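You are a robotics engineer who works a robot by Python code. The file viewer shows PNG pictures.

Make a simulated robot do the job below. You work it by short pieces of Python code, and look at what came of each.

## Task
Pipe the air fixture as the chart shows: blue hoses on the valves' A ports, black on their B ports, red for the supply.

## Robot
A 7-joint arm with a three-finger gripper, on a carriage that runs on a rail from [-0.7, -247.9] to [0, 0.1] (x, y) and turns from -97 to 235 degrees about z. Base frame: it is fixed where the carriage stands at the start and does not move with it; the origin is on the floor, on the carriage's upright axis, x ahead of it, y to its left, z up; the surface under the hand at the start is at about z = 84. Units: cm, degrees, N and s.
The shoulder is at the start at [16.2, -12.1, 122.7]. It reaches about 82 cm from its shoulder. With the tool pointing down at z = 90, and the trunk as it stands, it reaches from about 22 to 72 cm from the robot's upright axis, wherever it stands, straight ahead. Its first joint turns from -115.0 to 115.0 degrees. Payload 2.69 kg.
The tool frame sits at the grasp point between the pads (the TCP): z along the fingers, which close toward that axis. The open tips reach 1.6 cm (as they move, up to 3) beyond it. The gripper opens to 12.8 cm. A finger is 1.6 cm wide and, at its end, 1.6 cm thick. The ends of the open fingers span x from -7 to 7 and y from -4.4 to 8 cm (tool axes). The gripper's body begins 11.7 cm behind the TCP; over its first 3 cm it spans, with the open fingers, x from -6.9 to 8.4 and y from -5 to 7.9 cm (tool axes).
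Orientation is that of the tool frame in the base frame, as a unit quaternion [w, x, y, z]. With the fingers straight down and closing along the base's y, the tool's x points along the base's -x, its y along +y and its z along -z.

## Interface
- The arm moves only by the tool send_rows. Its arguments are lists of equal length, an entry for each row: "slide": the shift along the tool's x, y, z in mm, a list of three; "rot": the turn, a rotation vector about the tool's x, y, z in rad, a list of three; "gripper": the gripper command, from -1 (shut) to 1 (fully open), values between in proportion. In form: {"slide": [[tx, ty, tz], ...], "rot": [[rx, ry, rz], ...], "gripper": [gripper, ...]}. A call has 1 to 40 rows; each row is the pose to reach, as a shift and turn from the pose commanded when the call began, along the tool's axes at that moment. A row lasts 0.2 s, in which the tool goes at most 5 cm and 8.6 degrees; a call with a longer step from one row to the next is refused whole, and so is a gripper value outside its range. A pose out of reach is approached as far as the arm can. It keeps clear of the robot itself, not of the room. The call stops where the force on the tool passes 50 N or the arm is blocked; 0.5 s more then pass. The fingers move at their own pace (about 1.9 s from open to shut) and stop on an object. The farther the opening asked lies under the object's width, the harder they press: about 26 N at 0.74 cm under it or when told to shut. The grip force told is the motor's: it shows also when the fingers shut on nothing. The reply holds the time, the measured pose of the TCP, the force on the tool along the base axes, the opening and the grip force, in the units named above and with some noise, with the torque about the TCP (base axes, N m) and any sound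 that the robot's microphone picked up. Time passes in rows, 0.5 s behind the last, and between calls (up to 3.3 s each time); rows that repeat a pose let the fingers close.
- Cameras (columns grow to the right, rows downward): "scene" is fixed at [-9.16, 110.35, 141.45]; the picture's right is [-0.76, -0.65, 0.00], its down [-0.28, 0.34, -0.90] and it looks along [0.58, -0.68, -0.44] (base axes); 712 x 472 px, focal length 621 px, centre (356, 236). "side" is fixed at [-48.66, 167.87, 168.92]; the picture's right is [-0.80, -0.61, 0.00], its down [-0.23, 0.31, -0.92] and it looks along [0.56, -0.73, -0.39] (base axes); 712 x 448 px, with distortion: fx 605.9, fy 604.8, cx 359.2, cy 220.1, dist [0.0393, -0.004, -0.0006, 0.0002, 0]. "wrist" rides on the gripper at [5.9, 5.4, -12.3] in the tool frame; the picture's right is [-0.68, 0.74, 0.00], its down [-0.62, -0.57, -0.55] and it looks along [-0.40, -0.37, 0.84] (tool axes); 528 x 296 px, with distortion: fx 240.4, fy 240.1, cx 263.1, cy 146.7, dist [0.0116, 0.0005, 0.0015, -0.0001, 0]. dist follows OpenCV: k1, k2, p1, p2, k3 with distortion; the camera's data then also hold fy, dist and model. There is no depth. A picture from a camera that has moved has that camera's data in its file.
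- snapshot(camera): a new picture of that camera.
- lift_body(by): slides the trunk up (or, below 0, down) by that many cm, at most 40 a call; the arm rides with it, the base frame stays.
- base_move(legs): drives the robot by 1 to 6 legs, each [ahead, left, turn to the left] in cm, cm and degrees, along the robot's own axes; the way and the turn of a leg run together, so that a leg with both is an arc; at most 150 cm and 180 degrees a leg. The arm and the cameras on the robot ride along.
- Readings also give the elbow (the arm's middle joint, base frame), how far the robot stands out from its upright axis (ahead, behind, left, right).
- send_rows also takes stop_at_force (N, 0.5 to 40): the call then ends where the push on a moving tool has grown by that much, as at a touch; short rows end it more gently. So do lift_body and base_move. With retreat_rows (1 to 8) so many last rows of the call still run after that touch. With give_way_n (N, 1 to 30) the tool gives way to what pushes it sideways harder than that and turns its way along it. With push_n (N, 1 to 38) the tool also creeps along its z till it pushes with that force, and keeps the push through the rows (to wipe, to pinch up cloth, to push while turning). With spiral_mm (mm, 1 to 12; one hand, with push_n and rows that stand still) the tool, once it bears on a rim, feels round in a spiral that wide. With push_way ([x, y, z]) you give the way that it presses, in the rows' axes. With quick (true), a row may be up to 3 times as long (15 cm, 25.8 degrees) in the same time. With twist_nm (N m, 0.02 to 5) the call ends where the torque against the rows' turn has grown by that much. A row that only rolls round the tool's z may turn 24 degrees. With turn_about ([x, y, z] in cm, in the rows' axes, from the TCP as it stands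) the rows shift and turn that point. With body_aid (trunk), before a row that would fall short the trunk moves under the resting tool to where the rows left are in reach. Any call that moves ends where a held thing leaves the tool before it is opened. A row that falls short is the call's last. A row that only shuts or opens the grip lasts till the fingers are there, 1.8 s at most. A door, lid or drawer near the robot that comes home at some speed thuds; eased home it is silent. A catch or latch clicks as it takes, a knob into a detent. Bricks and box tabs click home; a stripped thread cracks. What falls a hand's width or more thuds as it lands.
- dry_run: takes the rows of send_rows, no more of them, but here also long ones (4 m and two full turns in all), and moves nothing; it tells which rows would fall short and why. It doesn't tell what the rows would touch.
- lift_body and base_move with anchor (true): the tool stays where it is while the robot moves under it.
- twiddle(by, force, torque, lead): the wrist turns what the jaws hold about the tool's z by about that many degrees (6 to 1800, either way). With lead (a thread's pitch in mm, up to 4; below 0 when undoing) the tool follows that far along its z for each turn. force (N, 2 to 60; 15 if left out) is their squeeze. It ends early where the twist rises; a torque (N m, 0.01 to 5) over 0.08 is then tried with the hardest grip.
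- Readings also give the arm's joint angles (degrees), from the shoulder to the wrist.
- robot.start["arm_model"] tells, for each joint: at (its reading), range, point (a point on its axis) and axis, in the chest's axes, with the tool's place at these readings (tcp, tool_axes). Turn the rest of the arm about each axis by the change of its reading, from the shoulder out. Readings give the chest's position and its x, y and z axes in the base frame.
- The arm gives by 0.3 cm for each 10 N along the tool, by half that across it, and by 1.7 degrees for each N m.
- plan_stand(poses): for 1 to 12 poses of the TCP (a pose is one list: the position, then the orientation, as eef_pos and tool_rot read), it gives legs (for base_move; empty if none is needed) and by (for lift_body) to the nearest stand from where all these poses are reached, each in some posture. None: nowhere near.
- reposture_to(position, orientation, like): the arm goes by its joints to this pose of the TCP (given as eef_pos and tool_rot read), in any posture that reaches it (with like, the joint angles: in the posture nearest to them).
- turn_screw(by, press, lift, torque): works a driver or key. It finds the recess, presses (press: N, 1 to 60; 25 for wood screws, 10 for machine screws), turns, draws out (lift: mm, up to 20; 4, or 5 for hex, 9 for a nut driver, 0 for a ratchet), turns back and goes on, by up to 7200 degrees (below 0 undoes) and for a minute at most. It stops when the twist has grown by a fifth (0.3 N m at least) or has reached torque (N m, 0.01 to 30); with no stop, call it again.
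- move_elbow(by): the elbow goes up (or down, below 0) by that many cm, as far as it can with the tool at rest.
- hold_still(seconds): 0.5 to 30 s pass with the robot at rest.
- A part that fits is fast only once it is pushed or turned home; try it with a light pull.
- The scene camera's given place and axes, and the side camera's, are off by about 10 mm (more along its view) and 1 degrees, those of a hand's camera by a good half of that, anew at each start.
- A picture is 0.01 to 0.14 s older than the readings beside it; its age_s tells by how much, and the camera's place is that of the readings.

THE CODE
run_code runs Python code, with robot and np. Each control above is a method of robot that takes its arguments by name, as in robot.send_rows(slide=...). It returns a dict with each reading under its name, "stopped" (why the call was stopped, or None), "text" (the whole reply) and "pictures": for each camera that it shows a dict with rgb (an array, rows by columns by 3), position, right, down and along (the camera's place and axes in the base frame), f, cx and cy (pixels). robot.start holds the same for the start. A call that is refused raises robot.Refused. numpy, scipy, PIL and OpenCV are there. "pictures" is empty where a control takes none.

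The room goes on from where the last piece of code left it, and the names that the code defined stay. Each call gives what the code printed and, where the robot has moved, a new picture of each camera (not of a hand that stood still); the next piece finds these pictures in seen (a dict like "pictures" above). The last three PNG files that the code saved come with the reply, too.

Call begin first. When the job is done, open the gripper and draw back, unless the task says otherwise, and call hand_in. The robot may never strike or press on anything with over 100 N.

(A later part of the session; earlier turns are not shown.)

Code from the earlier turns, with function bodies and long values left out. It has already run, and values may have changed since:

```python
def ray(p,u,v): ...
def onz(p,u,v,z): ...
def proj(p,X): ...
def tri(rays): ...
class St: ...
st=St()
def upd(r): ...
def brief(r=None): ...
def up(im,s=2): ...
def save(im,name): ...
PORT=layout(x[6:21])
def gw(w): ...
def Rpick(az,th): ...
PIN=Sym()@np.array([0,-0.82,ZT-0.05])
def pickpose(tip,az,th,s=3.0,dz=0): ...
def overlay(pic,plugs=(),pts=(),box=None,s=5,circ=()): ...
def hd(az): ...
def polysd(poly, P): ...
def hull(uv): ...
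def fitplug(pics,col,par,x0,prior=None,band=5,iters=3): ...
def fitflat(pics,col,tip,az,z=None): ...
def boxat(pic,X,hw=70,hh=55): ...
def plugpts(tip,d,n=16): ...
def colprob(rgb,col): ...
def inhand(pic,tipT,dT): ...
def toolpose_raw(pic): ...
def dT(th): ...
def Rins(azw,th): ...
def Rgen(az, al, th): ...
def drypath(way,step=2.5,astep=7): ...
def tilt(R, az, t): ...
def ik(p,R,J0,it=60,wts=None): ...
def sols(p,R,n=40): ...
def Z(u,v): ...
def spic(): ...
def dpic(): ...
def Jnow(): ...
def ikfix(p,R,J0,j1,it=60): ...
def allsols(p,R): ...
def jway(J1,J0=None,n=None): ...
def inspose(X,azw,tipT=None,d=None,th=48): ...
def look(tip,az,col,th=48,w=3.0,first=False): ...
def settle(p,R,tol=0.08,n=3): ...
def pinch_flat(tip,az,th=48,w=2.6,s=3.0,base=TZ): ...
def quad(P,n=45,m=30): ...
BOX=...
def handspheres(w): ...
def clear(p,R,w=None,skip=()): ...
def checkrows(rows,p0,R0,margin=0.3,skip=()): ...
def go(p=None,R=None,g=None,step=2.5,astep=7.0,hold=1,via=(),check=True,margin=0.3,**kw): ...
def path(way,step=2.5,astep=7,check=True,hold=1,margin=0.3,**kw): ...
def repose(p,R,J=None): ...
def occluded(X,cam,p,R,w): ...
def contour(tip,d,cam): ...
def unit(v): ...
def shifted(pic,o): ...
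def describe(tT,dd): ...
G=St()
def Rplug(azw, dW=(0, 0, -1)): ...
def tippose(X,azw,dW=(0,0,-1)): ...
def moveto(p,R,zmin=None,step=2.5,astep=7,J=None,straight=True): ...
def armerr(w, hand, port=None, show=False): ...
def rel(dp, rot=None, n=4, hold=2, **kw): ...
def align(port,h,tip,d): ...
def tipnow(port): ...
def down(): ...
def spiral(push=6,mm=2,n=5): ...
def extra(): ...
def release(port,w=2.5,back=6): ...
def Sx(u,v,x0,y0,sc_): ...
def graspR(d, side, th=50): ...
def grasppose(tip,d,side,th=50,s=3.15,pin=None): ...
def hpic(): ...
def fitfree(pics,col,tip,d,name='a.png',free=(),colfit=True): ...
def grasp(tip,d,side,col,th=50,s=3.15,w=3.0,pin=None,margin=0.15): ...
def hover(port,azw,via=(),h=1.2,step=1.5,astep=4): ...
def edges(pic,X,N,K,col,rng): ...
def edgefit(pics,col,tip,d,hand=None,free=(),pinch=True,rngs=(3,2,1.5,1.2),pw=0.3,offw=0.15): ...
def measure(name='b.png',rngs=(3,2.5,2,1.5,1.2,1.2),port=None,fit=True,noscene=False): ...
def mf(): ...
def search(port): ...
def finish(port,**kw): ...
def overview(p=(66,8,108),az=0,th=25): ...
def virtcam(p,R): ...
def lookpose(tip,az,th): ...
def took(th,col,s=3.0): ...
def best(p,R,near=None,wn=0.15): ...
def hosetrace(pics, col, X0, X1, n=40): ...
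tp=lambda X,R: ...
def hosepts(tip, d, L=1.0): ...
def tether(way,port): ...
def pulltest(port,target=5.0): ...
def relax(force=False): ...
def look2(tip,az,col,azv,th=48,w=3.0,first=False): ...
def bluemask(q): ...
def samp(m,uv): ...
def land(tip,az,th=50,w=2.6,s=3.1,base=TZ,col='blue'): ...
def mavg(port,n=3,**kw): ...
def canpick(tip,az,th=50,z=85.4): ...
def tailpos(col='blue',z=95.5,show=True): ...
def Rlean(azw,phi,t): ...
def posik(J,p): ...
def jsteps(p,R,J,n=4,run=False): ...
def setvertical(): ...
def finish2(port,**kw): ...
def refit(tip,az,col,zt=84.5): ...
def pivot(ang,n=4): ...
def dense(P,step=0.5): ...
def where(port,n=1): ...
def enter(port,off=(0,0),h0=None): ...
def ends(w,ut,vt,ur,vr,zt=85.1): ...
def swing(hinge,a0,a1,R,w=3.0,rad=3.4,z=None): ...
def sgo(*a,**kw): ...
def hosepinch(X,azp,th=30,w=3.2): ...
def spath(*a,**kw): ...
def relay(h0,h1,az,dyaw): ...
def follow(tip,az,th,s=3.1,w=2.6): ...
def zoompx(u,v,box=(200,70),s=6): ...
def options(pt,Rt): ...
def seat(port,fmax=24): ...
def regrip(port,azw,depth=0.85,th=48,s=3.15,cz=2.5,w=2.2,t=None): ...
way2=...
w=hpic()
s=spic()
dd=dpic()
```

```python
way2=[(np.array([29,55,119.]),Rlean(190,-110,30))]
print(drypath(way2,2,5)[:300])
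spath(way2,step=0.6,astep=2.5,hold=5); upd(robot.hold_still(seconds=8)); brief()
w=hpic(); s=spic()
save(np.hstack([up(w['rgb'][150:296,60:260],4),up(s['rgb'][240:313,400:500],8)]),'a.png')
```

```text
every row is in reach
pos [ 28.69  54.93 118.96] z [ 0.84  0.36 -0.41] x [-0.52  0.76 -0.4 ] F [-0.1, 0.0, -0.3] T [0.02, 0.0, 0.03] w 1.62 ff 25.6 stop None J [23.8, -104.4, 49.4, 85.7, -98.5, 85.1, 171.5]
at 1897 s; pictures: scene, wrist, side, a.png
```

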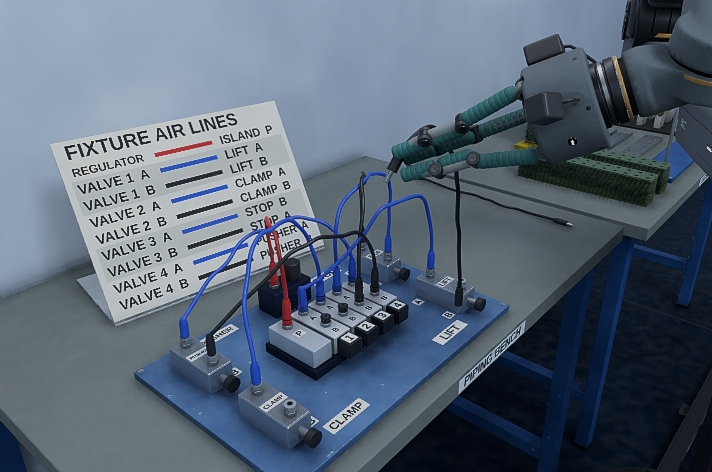

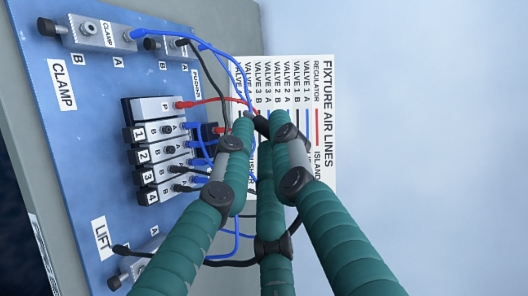

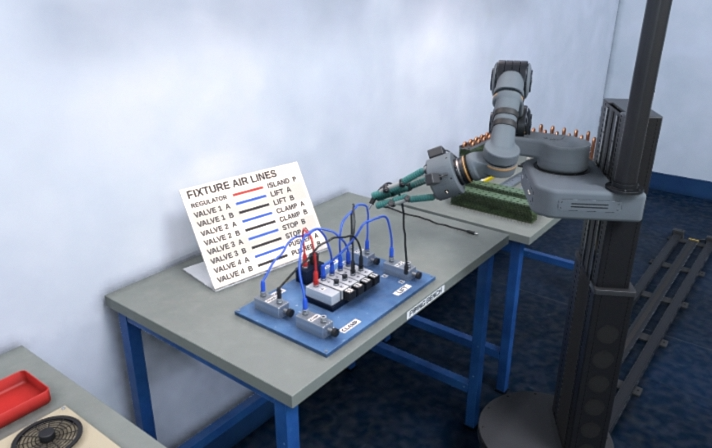

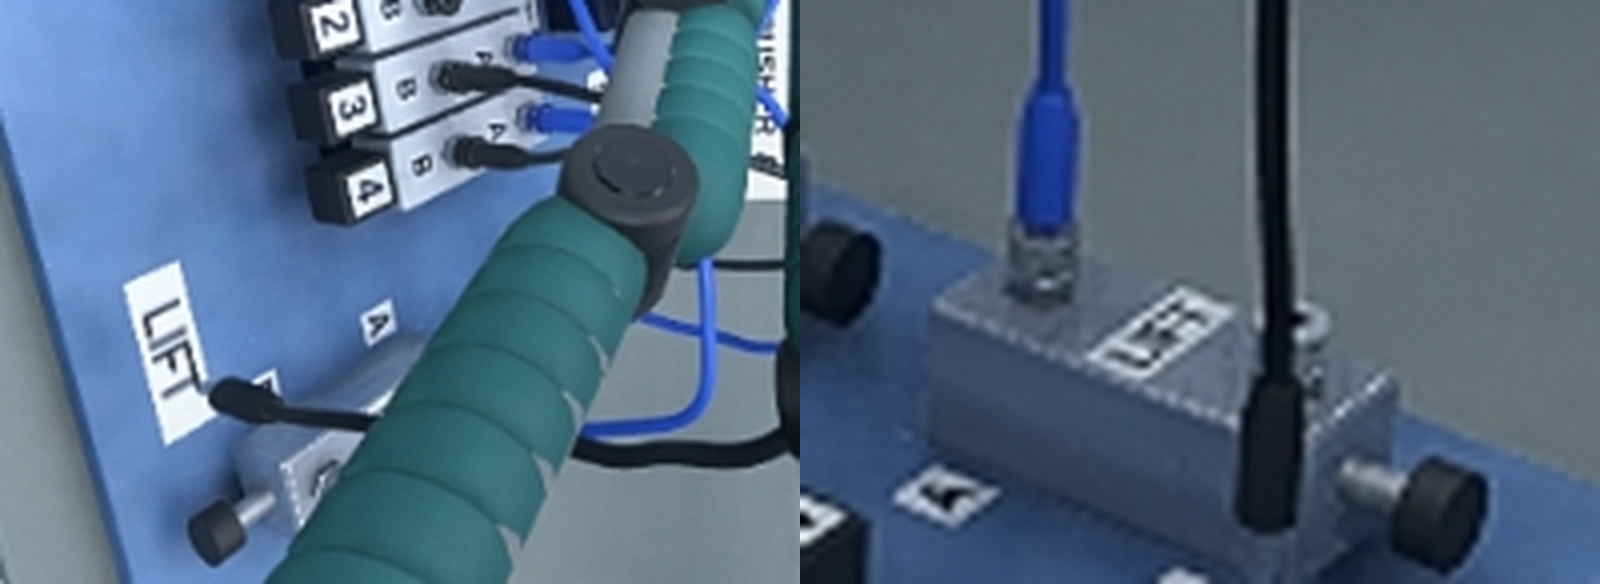

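```python
print(tri([ray(w,60+213/4,150+393/4),ray(s,400+(1268-800)/8,240+525/8)]),tri([ray(w,60+280/4,150+408/4),ray(s,400+(1275-800)/8,240+380/8)]))
print(BOX)
```

```text
(array([31.98, 39.31, 90.62]), [0.08600931579635548, 0.08600931579634671]) (array([32.48, 38.88, 93.43]), [0.06142731609075718, 0.061427316090773454])
{'island': ((41.2, 41.6, 84), (50.6, 60.5, 89.8)), 'coils': ((38.3, 41.8, 84), (41.3, 56.3, 89.3)), 'reg': ((56.2, 46.2, 84), (60.4, 54, 89.8)), 'knob': ((57, 47, 84), (59.6, 49.5, 92.7)), 'plate': ((30, 26, 83), (62.5, 76.3, 84.8)), 'table': ((26.5, -18, 70), (98, 92, 83.9)), 'table2': ((24, -120, 70), (86, -18, 88)), 'cylL': ((np.float64(34.1239656439876), np.float64(30.275756147714855), 84), (np.float64(44.1239656439876), np.float64(33.87575614771485), 88.9)), 'rodL': ((np.float64(30.923965643987604), np.float64(30.975756147714854), 84), (np.float64(34.1239656439876), np.float64(33.17575614771486), 88)), 'cylS': ((np.float64(49.10726969951368), np.float64(30.225925947255813), 84), (np.float64(59.10726969951368), np.float64(33.82592594725581), 88.9)), 'rodS': ((np.float64(45.90726969951368), np.float64(30.925925947255813), 84), (np.float64(49.10726969951368), np.float64(33.125925947255816), 88)), 'cylC': ((np.float64(34.250197707273415), np.float64(68.23212333758208), 84), (np.float64(44.250197707273415), np.float64(71.83212333758208), 88.9)), 'rodC': ((np.float64(31.050197707273416), np.float64(68.93212333758208), 84), (np.float64(34.250197707273415), np.float64(71.13212333758207), 88)), 'cylU': ((np.float64(49.23350176279949), np.float64(68.18229313712304), 84), (np.float64(59.23350176279949), np.float64(71.78229313712303), 88.9)), 'rodU': ((np.float64(46.03350176279949), np.float64(68.88229313712304), 84), (np.float64(49.23350176279949), np.float64(71.08229313712303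), 88))}
at 1897 s; pictures: none, as the robot has not moved
```

```python
R1=st.R.copy()
way2=[(np.array([32.0,53.6,117.]),R1),(np.array([32.0,53.6,114.4]),R1)]
way3=[(np.array([30.5,55.3,113.2]),R1),(np.array([29.3,57.2,110.3]),R1)]
print(drypath(way2+way3,2,5)[:300])
spath(way2,step=0.4,astep=2.5,hold=8); s1=spic()
spath(way3,step=0.4,astep=2.5,hold=6); brief()
w=hpic(); s=spic()
save(np.hstack([up(s1['rgb'][280:350,400:490],8),up(s['rgb'][280:350,400:490],8)]),'a.png')
```

```text
every row is in reach
pos [ 29.3   57.24 110.3 ] z [ 0.84  0.36 -0.41] x [-0.52  0.76 -0.4 ] F [-0.6, 0.3, -0.9] T [0.01, -0.01, 0.0] w 1.62 ff 25.7 stop None J [32.9, -111.1, 69.3, 64.1, -98.9, 83.9, 169.6]
at 1908 s; pictures: scene, wrist, side, a.png
```

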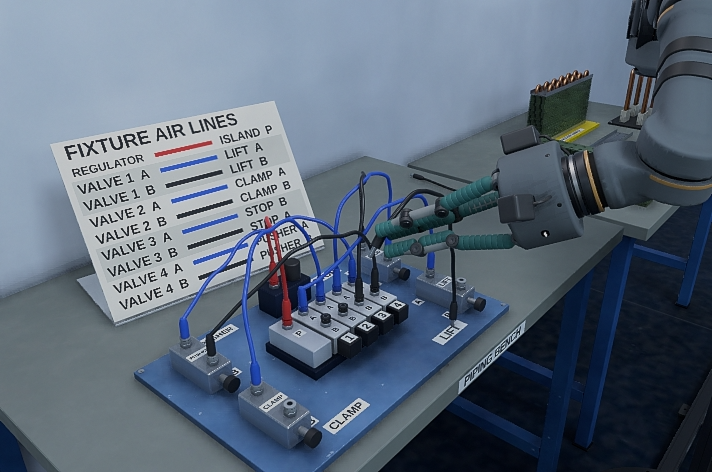

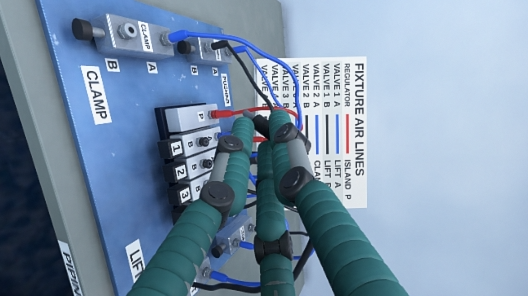

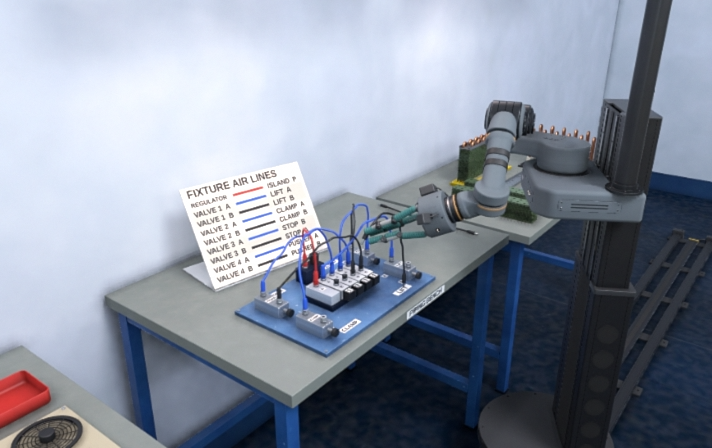

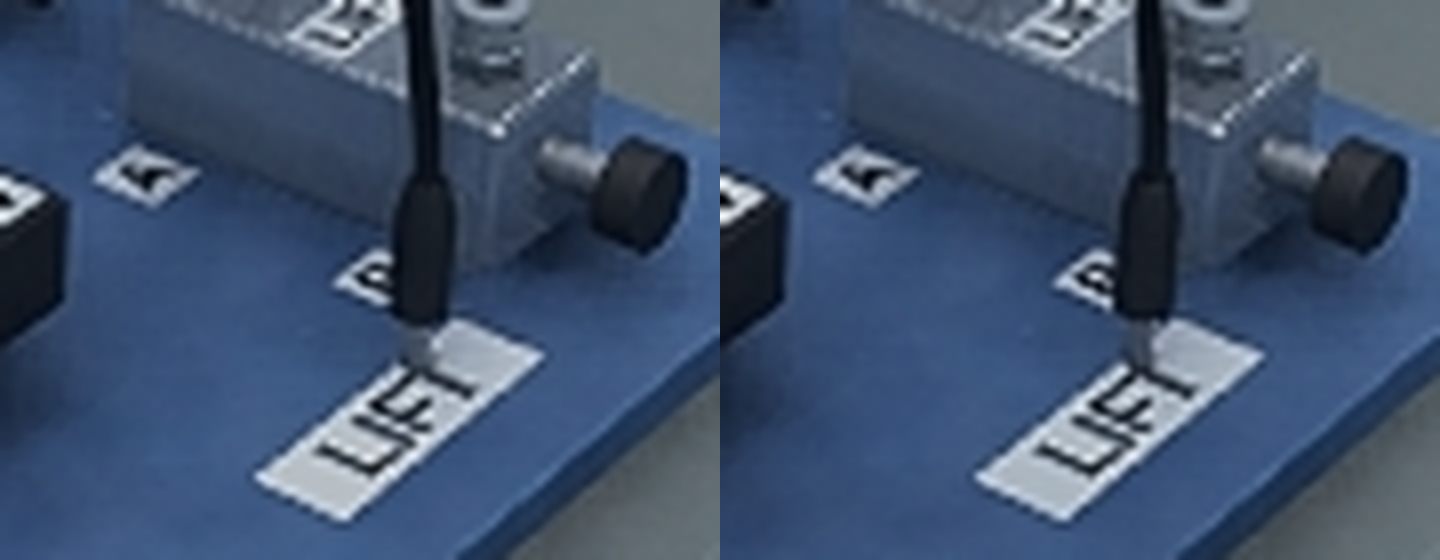

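```python
print(onz(s,452.7,326.5,84.8))
way3=[(np.array([27,61,107.5]),Rlean(197,-100,24)),(np.array([26,65,104.]),Rlean(205,-90,16))]
print(drypath(way3+[tippose(PORT['CB']+[0,0,2],205)],2,5)[:300])
spath(way3,step=0.5,astep=2,hold=8); brief()
s=spic(); save(up(s['rgb'][280:360,400:490],8),'a.png')
```

```text
[34.08 37.07 84.8 ]
every row is in reach
pos [ 25.95  64.92 103.98] z [ 0.68  0.48 -0.56] x [-0.74  0.45 -0.51] F [0.1, 0.7, -0.3] T [-0.02, 0.03, -0.02] w 1.62 ff 26.1 stop None J [23.7, -99.5, 76.5, 53.9, -89.6, 65.2, 153.2]
at 1918 s; pictures: scene, wrist, side, a.png
```

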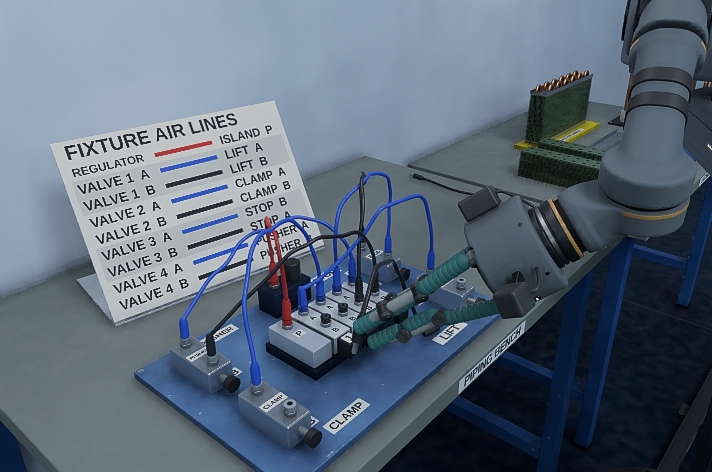

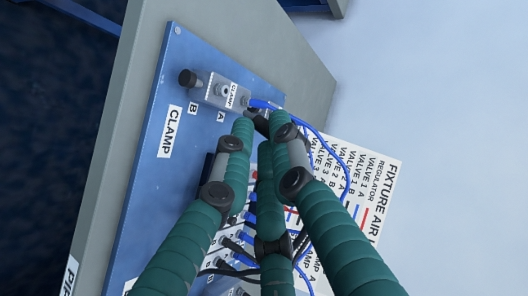

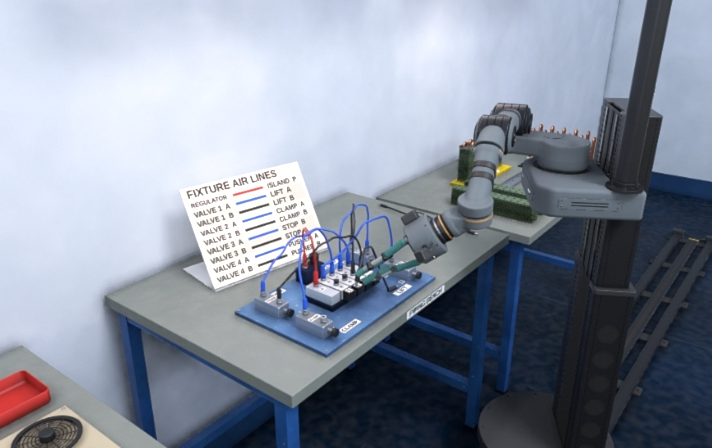

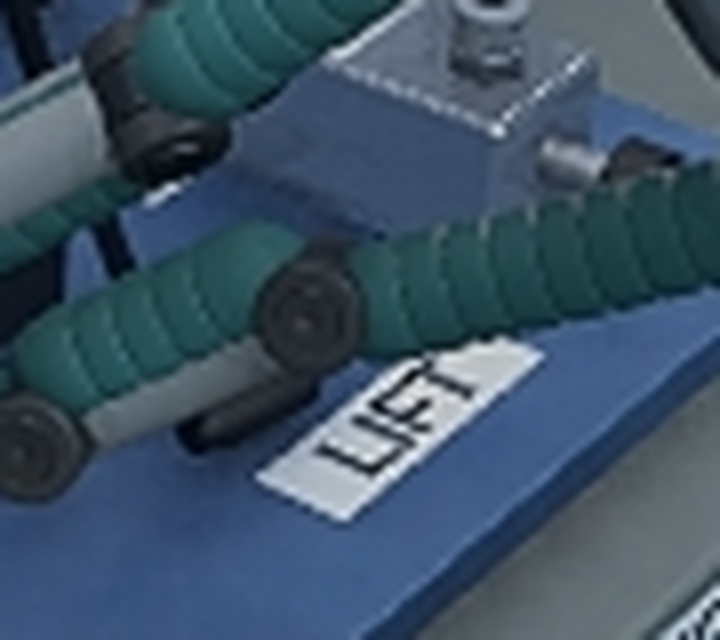

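```python
h=onz(s,423.8,334.6,85.25); b=onz(s,439,328,85.4); print(h,b,np.degrees(np.arctan2(*(b-h)[1::-1])))
```

```text
[35.96 42.31 85.25] [35.04 39.54 85.4 ] -108.24782590476826
at 1918 s; pictures: none, as the robot has not moved
```

```python
way3=[(np.array([27,66,104.]),Rlean(215,-125,20)),(np.array([29,67,103.]),Rlean(218,-140,22))]
print(drypath(way3,2,5)[:300],[clear(*x)[0] for x in way3])
spath(way3,step=0.5,astep=2,hold=8); upd(robot.hold_still(seconds=6)); brief()
s=spic(); save(up(s['rgb'][240:360,350:490],6),'a.png')
```

```text
every row is in reach [(12.99, 'CB'), (10.92, 'CB')]
pos [ 28.96  66.9  103.13] z [ 0.74  0.58 -0.34] x [-0.57  0.29 -0.77] F [0.2, -0.2, -0.2] T [0.05, 0.03, 0.02] w 1.62 ff 26.0 stop None J [22.6, -97.4, 86.3, 50.9, -112.3, 70.8, 149.9]
at 1932 s; pictures: scene, wrist, side, a.png
```

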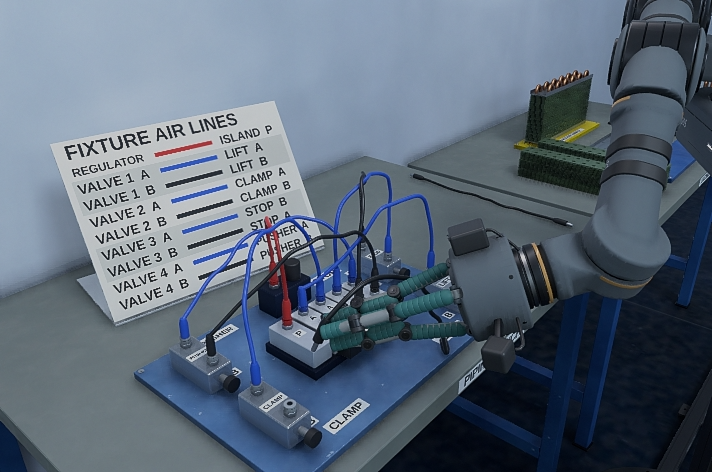

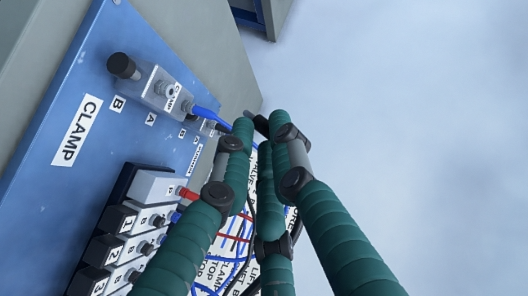

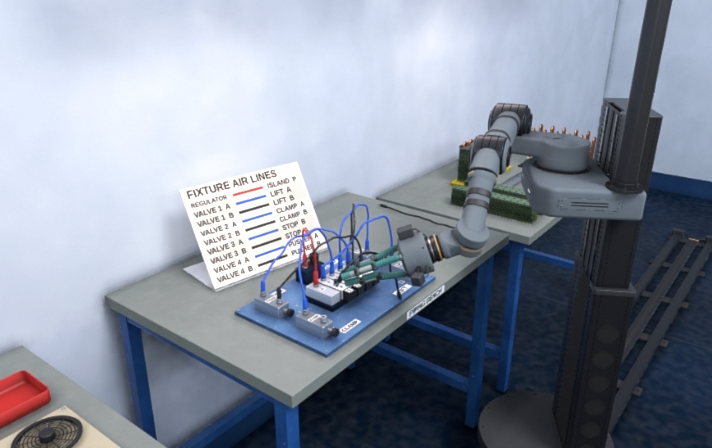

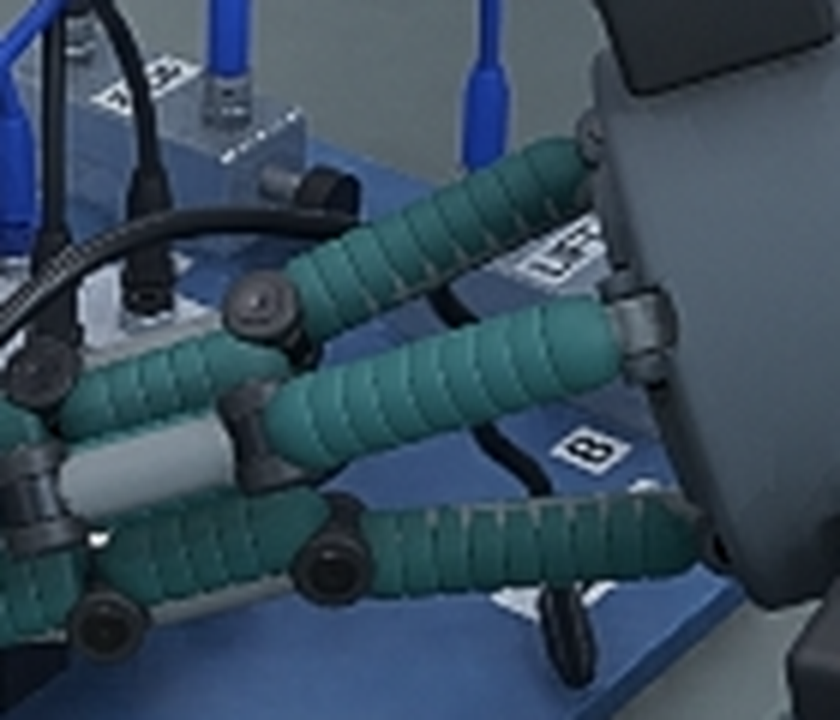

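```python
print(onz(s,446,353,85.25))
way3=[(np.array([31.5,68,99.5]),Rlean(208,-140,10)),tippose(PORT['CB']+[0,0,1.6],202)]
print(drypath(way3+[tippose(PORT['CB']-[0,0,2.2],202)],2,5)[:300],[clear(*x)[0] for x in way3])
spath(way3,step=0.6,astep=2.5,hold=4); brief()
tip,d=measure(port='CB')
```

```text
[30.84 43.99 85.25]
every row is in reach [(6.52, 'CB'), (2.81, 'CB')]
pos [33.68 69.16 96.48] z [ 0.69  0.28 -0.67] x [-0.72  0.32 -0.61] F [-0.6, -0.2, -0.3] T [0.02, 0.01, 0.0] w 1.62 ff 25.3 stop None J [-5.4, -58.1, 86.9, 41.5, -78.6, 62.3, 130.1]
th 42.6 yaw -1.0 tip(sym) [-0.05  1.62  5.01]  s 3.32  cross z 2.76 x 0.01 | scene off [-0.41 -0.15] | arm err [ 0.05 -0.07  0.08] ['CB'] | d [-0.02  0.08 -1.  ] | tip [-0.1   0.35  1.5 ]
at 1940 s; pictures: scene, wrist, side, b.png
```

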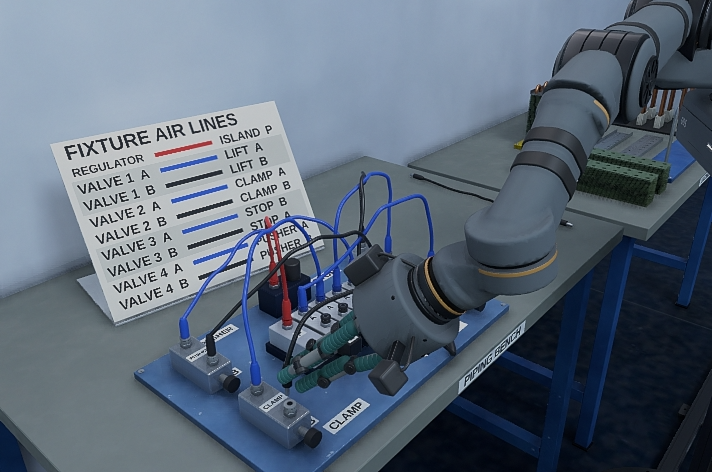

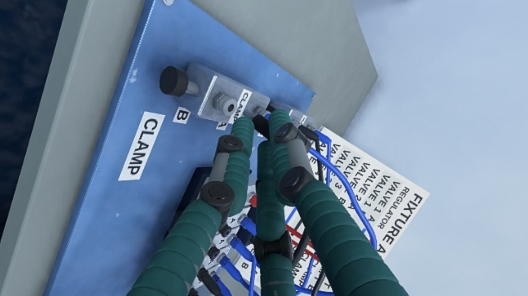

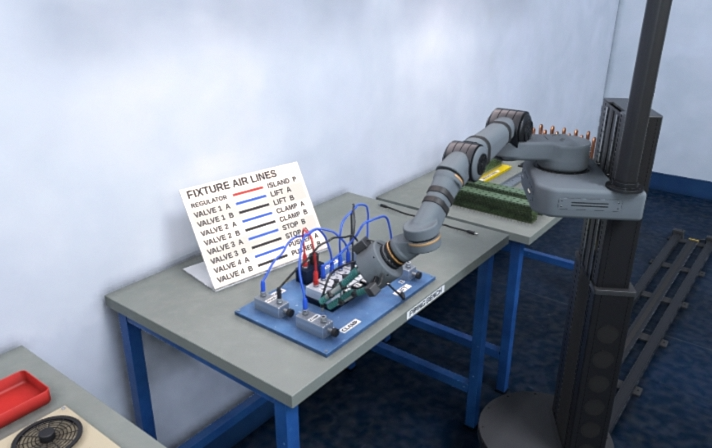

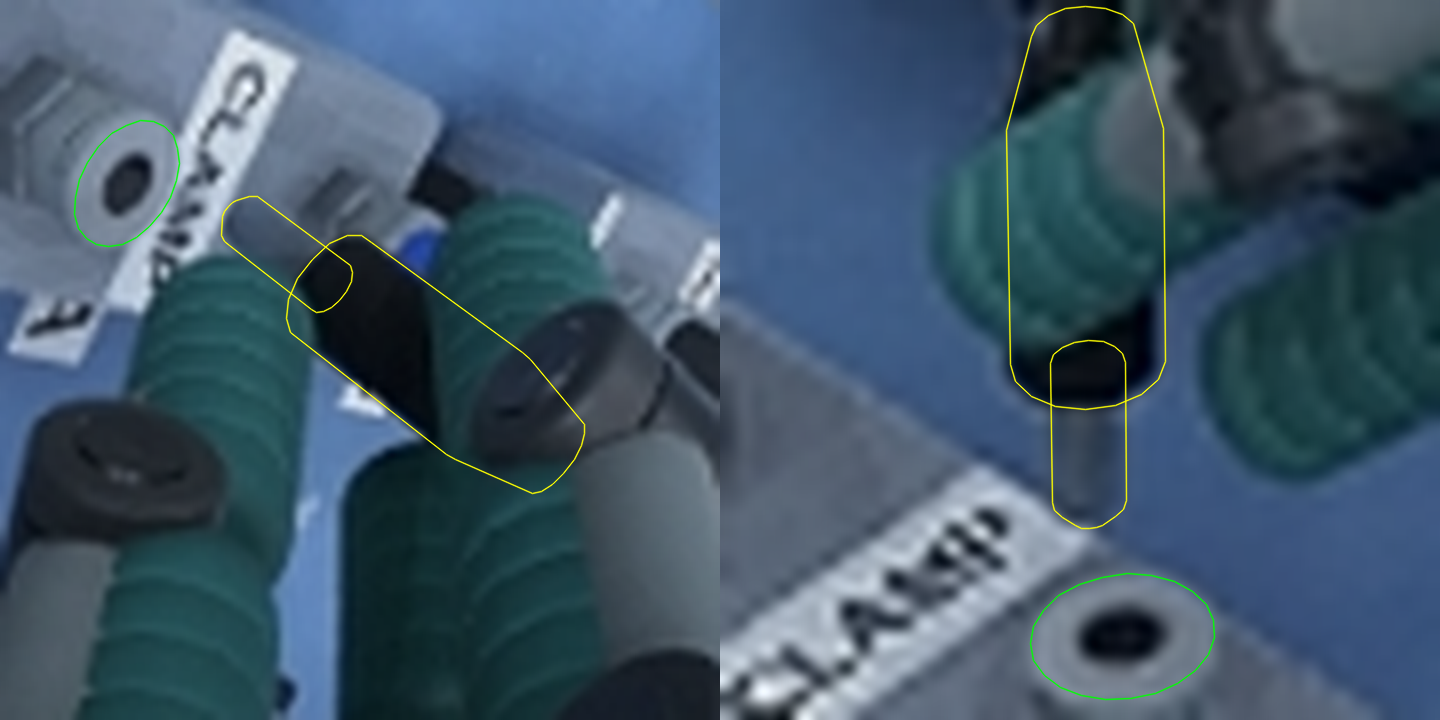

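```python
align('CB',0.9,tip,d); tip,d=mavg('CB',n=2)
align('CB',0.8,tip,d)
finish('CB',w=2.4,back=5)
```

```text
th 43.1 yaw -0.1 tip(sym) [0.   1.6  5.05]  s 3.32  cross z 2.78 x 0.01 | scene off [-0.27  0.05] | arm err [0.05 0.   0.07] ['CB'] | d [ 0.02 -0.01 -1.  ] | tip [ 0.11 -0.06  0.86]
th 43.2 yaw -0.1 tip(sym) [-0.    1.6   5.04]  s 3.32  cross z 2.77 x 0.01 | scene off [-0.24  0.06] | arm err [0.05 0.01 0.07] ['CB'] | d [ 0.02 -0.01 -1.  ] | tip [ 0.11 -0.06  0.86]
avg th 43.1 yaw -0.1 tip(sym) [0.   1.6  5.04]  s 3.32  cross z 2.78 x 0.01 [ 0.11 -0.06  0.86] [ 0.02 -0.01 -1.  ]
aligned [0.01 0.01 0.4 ] ['CB']
  [-0.26 -0.1   0.16] [-0.02 -0.01  0.32] []
  [-0.14 -0.18 -0.12] [-0.1   0.17 -0.76] []
  [-0.22 -0.08 -0.24] [ 0.02 -0.11 -0.31] []
  [-0.15 -0.08 -0.5 ] [ 0.12 -0.13 -0.22] []
in at (0, 0)
  [-0.11 -0.15 -0.62] [ 0.14 -0.45  1.56] 1.62 []
  [-0.26 -0.11 -0.6 ] [ 0.95 -0.2   3.26] 1.62 []
  [-0.24 -0.03 -0.6 ] [ 0.19 -0.74  5.53] 1.62 []
  [-0.22 -0.11 -0.96] [ 0.54 -0.56  5.16] 1.62 []
  [-0.16  0.03 -1.06] [ 0.98 -1.02  8.21] 1.62 []
  [-0.3  -0.13 -1.13] [ 1.44 -1.09 10.93] 1.62 []
  [-0.17 -0.1  -1.25] [-0.11 -2.05 13.66] 1.62 []
  [-0.21 -0.04 -1.25] [ 0.8  -1.52 15.87] 1.62 []
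  [-0.23 -0.12 -1.54] [ 0.7  -1.67 14.99] 1.62 ['heard: snap']
th 43.1 yaw -0.1 tip(sym) [0.   1.6  5.04]  s 3.32  cross z 2.78 x 0.01 | scene off [0. 0.] | arm err [0. 0. 0.] [] | d [ 0.03 -0.01 -1.  ] | tip [-0.14 -0.03 -1.45]
unloaded [-0.17  0.   -1.49] [0.6  1.42 1.93]
pull [-0.14 -0.15 -1.39] [-1.62  0.55 -5.31] []
holds True
open 2.37 [-0.27, -0.04, -0.63] []
pos [30.12 68.02 96.85] z [ 0.7   0.22 -0.68] x [-0.71  0.27 -0.65] F [-1.1, -0.9, 0.7] T [-0.05, 0.01, -0.01] w 2.37 ff 0.0 stop None J [-9.6, -57.6, 85.0, 44.0, -76.9, 68.3, 125.4]
at 1968 s; pictures: scene, wrist, side, b.png
```

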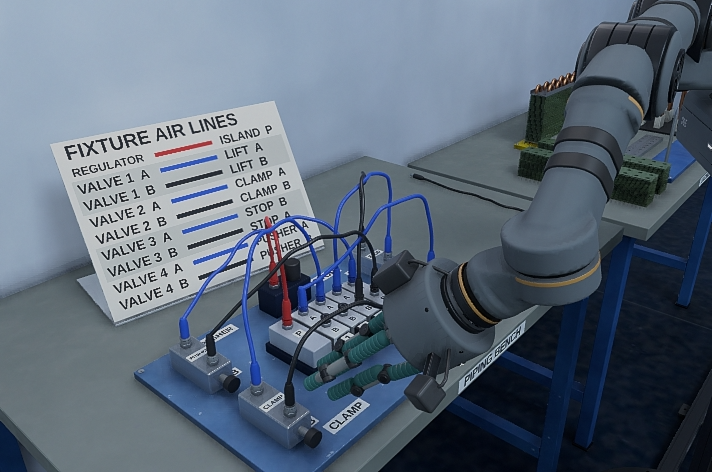

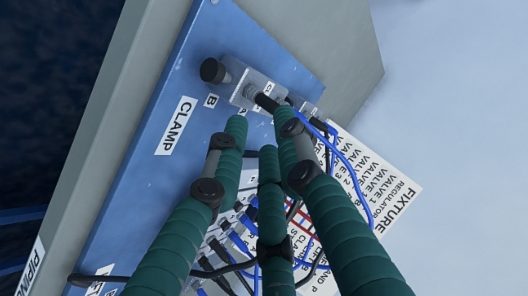

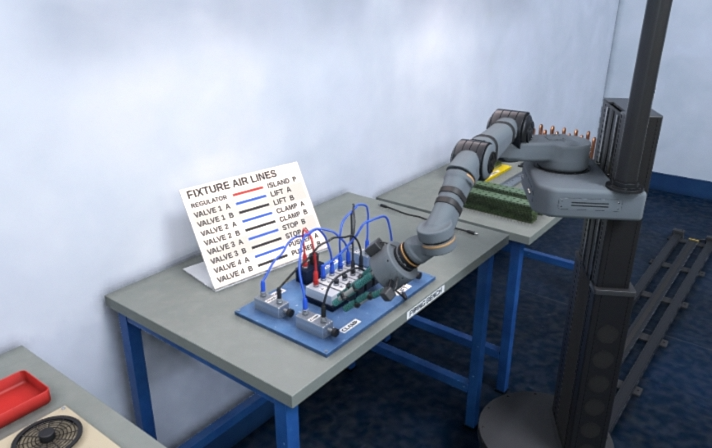

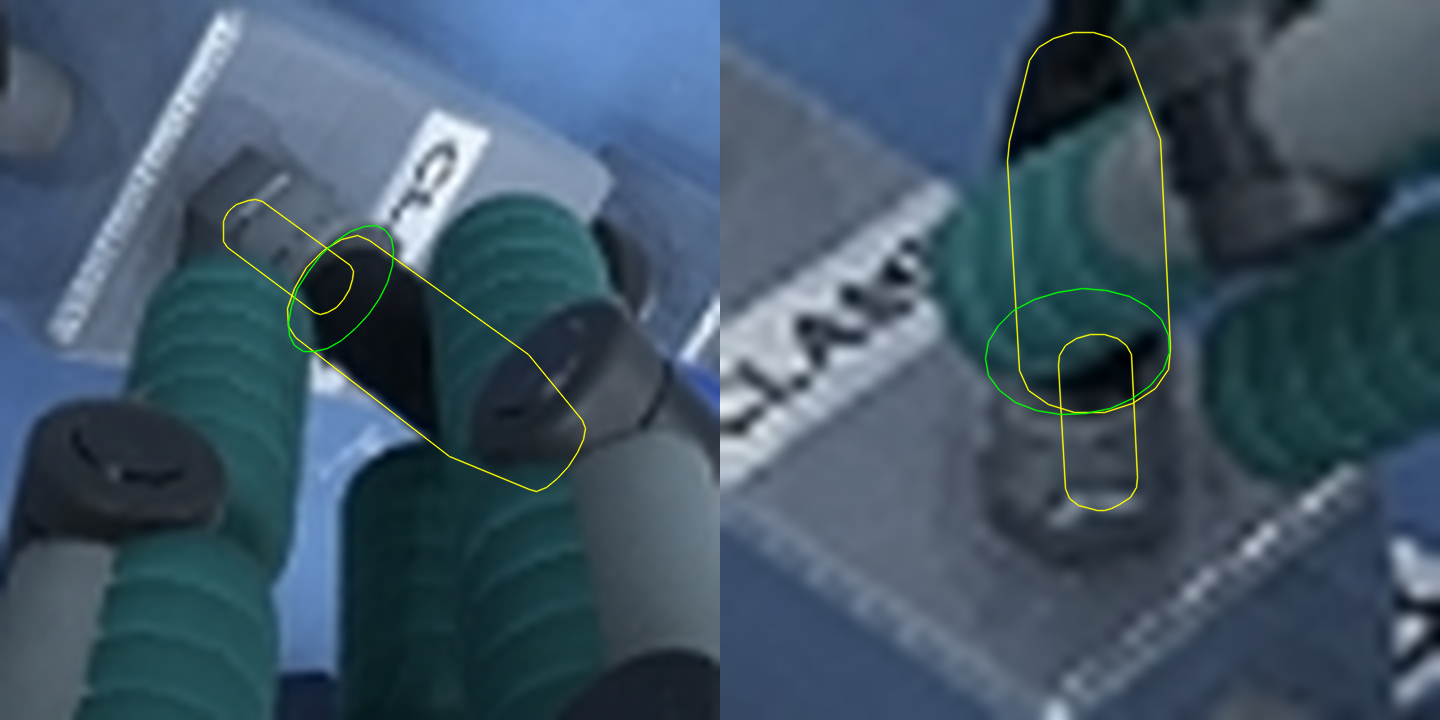

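```python
sgo(st.p-4*st.R[:,2]+[0,0,1],step=1)
st.g=gw(2.6)
way=[(np.array([27,60,110.]),Rpick(205,-35)),(np.array([29,48,112.]),Rpick(240,-10)),(np.array([31,40,107.]),Rpick(280,15)),(np.array([33,39,99.]),Rpick(310,34))]
print(drypath(way,2,5)[:400],[clear(*x)[0] for x in way])
spath(way,step=1.8,astep=4.5,hold=3); brief()
```

```text
every row is in reach [(17.62, 'CB'), (19.37, 'B3'), (14.66, 'B4'), (7.46, 'coils')]
pos [33.06 38.98 99.08] z [ 0.37 -0.43 -0.83] x [ 0.08 -0.87  0.49] F [0.7, 0.0, 0.0] T [-0.03, -0.03, -0.02] w 2.53 ff 0.1 stop None J [6.8, -61.9, 60.0, 88.1, -46.9, 71.1, -14.8]
at 1977 s; pictures: scene, wrist, side
```

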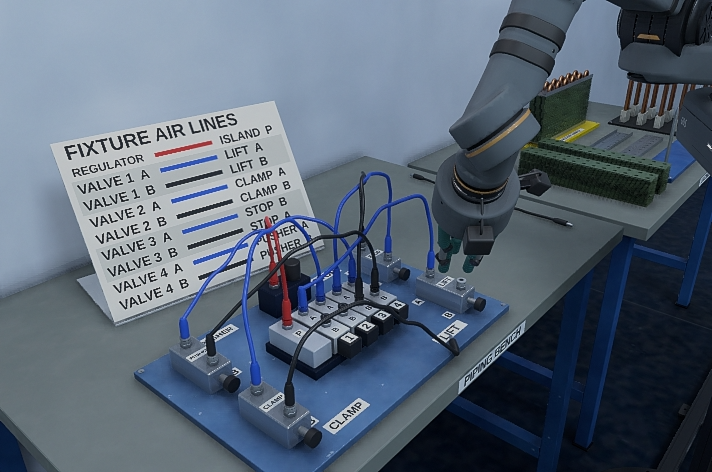

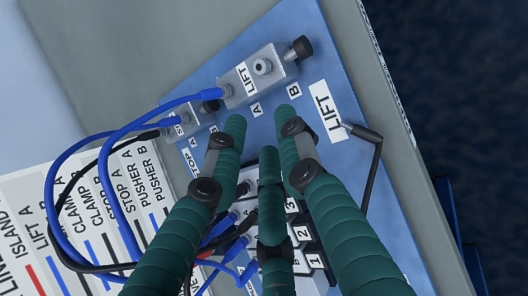

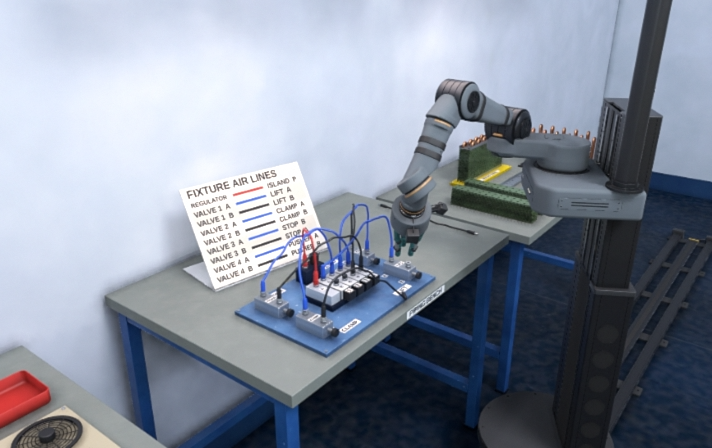

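```python
w=hpic(); s=spic()
save(np.hstack([up(w['rgb'][100:170,325:395],10),up(s['rgb'][315:365,420:470],14)]),'a.png')
```

```text
at 1977 s; pictures: a.png
```

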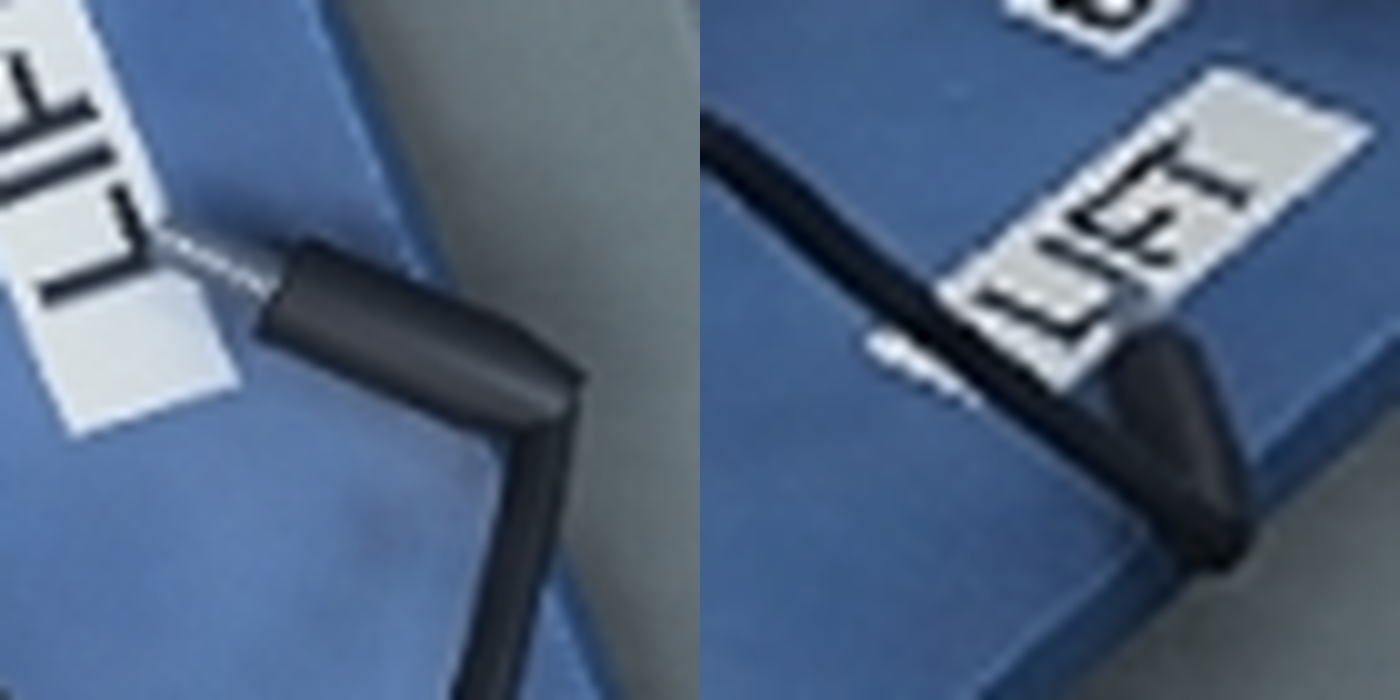

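```python
zw=lambda u,v:zoompx(u,v,(325,100),10); zs=lambda u,v:zoompx(u-700,v,(420,315),14)
T=tri([ray(w,*zw(155,238)),ray(s,*zs(1130,290))]); H=tri([ray(w,*zw(552,412)),ray(s,*zs(1215,545))]); print(T,H,T[0]-H[0])
t0,r0=onz(w,*zw(155,238),85.4),onz(w,*zw(552,412),85.4); print(t0,r0,np.linalg.norm(t0-r0),np.degrees(np.arctan2(*(t0-r0)[1::-1])))
print('edge',onz(w,*zw(400,245),84.8),onz(w,*zw(560,630),84.8))
poly=np.array([zs(1215,545),zs(950,325),zs(700,125),(405,321),(392,312),(375,303)])
pp=np.vstack([np.linspace(poly[i],poly[i+1],20) for i in range(len(poly)-1)])
for uv in [zw(520,550),zw(485,690),(367,195),(363,212)]:
    r1=ray(w,*uv); c=[(tri([r1,ray(s,*q)]),q) for q in pp]; (X,e),q=min(c,key=lambda a:a[0][1][0]); v=X-H[0]; print(np.round(uv),X,np.round(e,2),np.degrees(np.arctan2(v[1],v[0])).round(),np.degrees(np.arctan2(v[2],np.hypot(*v[:2]))).round())
```

```text
(array([32.31, 40.7 , 85.95]), [0.03398572205693162, 0.033985722056914365]) (array([29.34, 43.72, 85.78]), [0.057385163381122525, 0.05738516338114581]) [ 2.97 -3.02  0.17]
[32.54 40.78 85.4 ] [29.49 43.84 85.4 ] 4.319638160952368 -44.99021005559871
edge [30.39 41.81 84.8 ] [30.37 46.3  84.8 ]
[377. 155.] [29.89 44.69 87.04] [0.04 0.04] 61.0 49.0
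[373. 169.] [30.3  45.6  88.13] [0.04 0.04] 63.0 48.0
[367 195] [31.11 47.24 90.15] [0.02 0.02] 63.0 48.0
[363 212] [31.6  48.23 91.34] [0.02 0.02] 63.0 48.0
at 1977 s; pictures: none, as the robot has not moved
```

```python
tipK=np.array([32.5,40.75,85.4])
p,R=pickpose(tipK,-45,27,2.75); print(p,clear(p,R,2.3)[:4])
sgo(np.r_[p[:2]+1.5*hd(-45)[:2],p[2]+5],R,g=gw(2.3),step=1,astep=3,hold=3); brief()
w=hpic(); bx=boxat(w,tipK-2.5*hd(-45),50,40); print(bx)
save(overlay(w,[(tipK,hd(-45))],box=bx,s=9),'a.png')
```

```text
[30.14 43.11 88.36] [(0.21, 'plate'), (1.11, 'table'), (5.38, 'coils'), (6.69, 'cylL')]
pos [31.03 42.11 93.23] z [ 0.32 -0.32 -0.89] x [ 0.18 -0.9   0.39] F [-0.4, 0.3, 0.2] T [0.01, 0.02, 0.0] w 2.25 ff 0.1 stop None J [7.4, -63.4, 66.7, 84.7, -41.9, 58.7, -13.0]
(255, 81, 355, 161)
at 1979 s; pictures: scene, wrist, side, a.png
```

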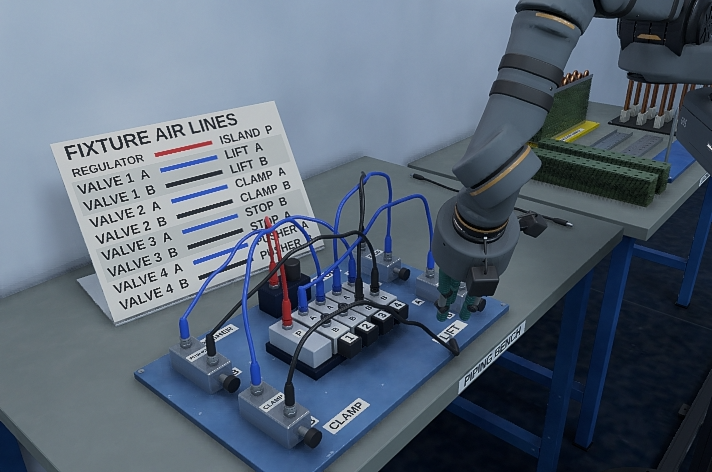

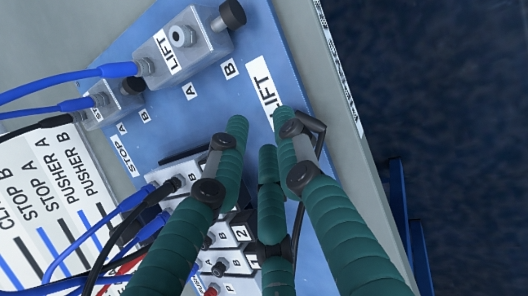

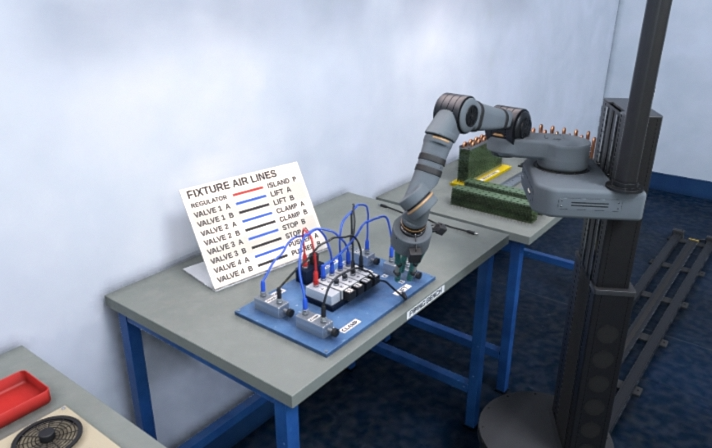

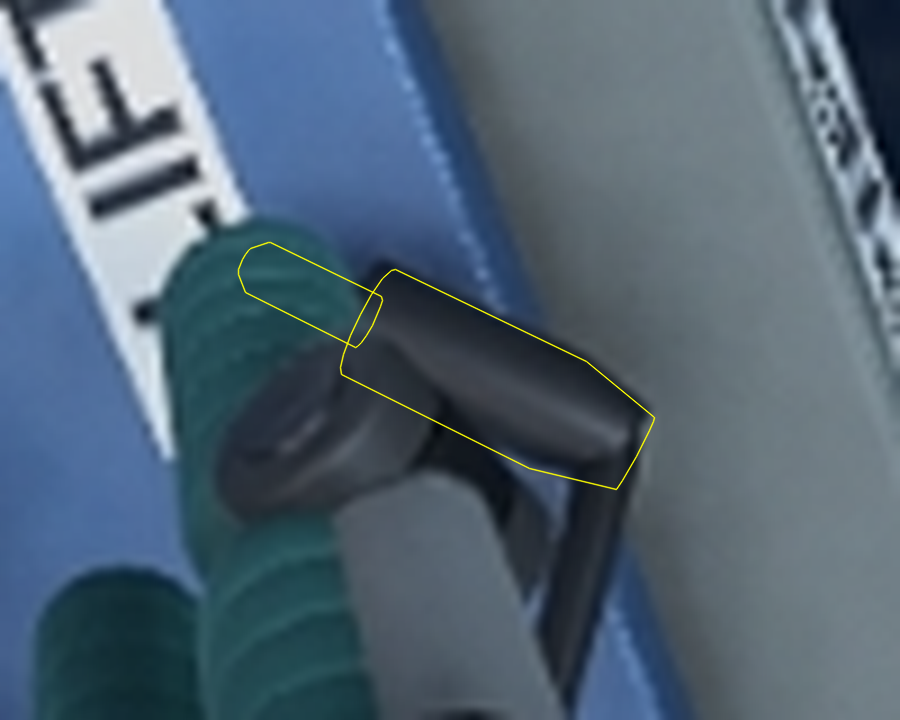

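```python
tipK=tipK+0.12*hd(-45)
ok=land(tipK,-45,27,2.3,2.75,base=84.8,col='black'); brief()
```

```text
STOPPED stopped in row 6: the force on the tool changed by as much as was asked; the commanded pose now lies on the row's line, as far along as the tool got
touch at [30.23 42.99 88.51] expected [30.23 43.02] 88.23
HIGH touch
pos [30.23 42.99 88.51] z [ 0.32 -0.32 -0.89] x [ 0.19 -0.9   0.39] F [-0.6, 0.3, 0.8] T [0.0, -0.04, 0.01] w 2.25 ff 0.1 stop stopped in row 6: the force on the tool changed by as much as was asked; the commanded pose now lies on the row's line, as far along as the tool got J [4.1, -61.1, 74.9, 79.0, -41.8, 56.2, -10.5]
at 1983 s; pictures: scene, wrist, side
```

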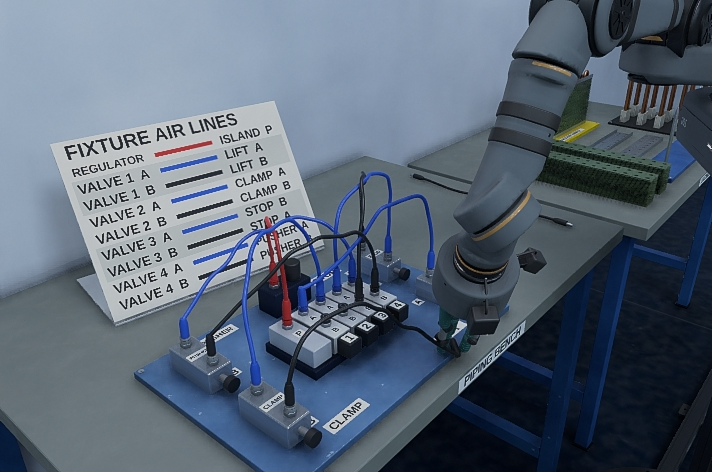

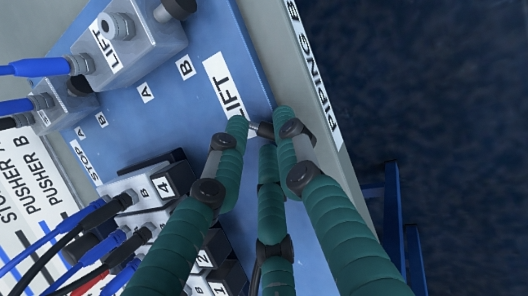

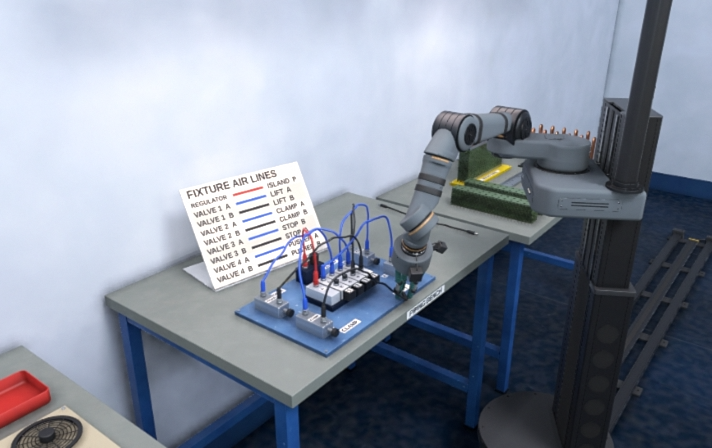

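```python
G.d=dT(27);G.tip=PIN+2.75*G.d;G.col='black'
w=hpic(); s=spic(); print(mf())
save(np.hstack([overlay(w,[inhand(w,G.tip,G.d)],box=(215,85,315,185),s=7),up(s['rgb'][315:365,430:480],14)]),'a.png')
```

```text
Traceback (most recent call last):
  File "code296", line 2, in <module>
    w=hpic(); s=spic(); print(mf())
                              ~~^^
  File "code64", line 2, in mf
    def mf(): return np.array(st.r['mean force'])
                              ~~~~^^^^^^^^^^^^^^
KeyError: 'mean force'
at 1983 s; pictures: none, as the robot has not moved
```

```python
save(np.hstack([overlay(w,[inhand(w,G.tip,G.d)],box=(215,85,315,185),s=7),up(s['rgb'][315:365,430:480],14)]),'a.png')
```

```text
at 1983 s; pictures: a.png
```

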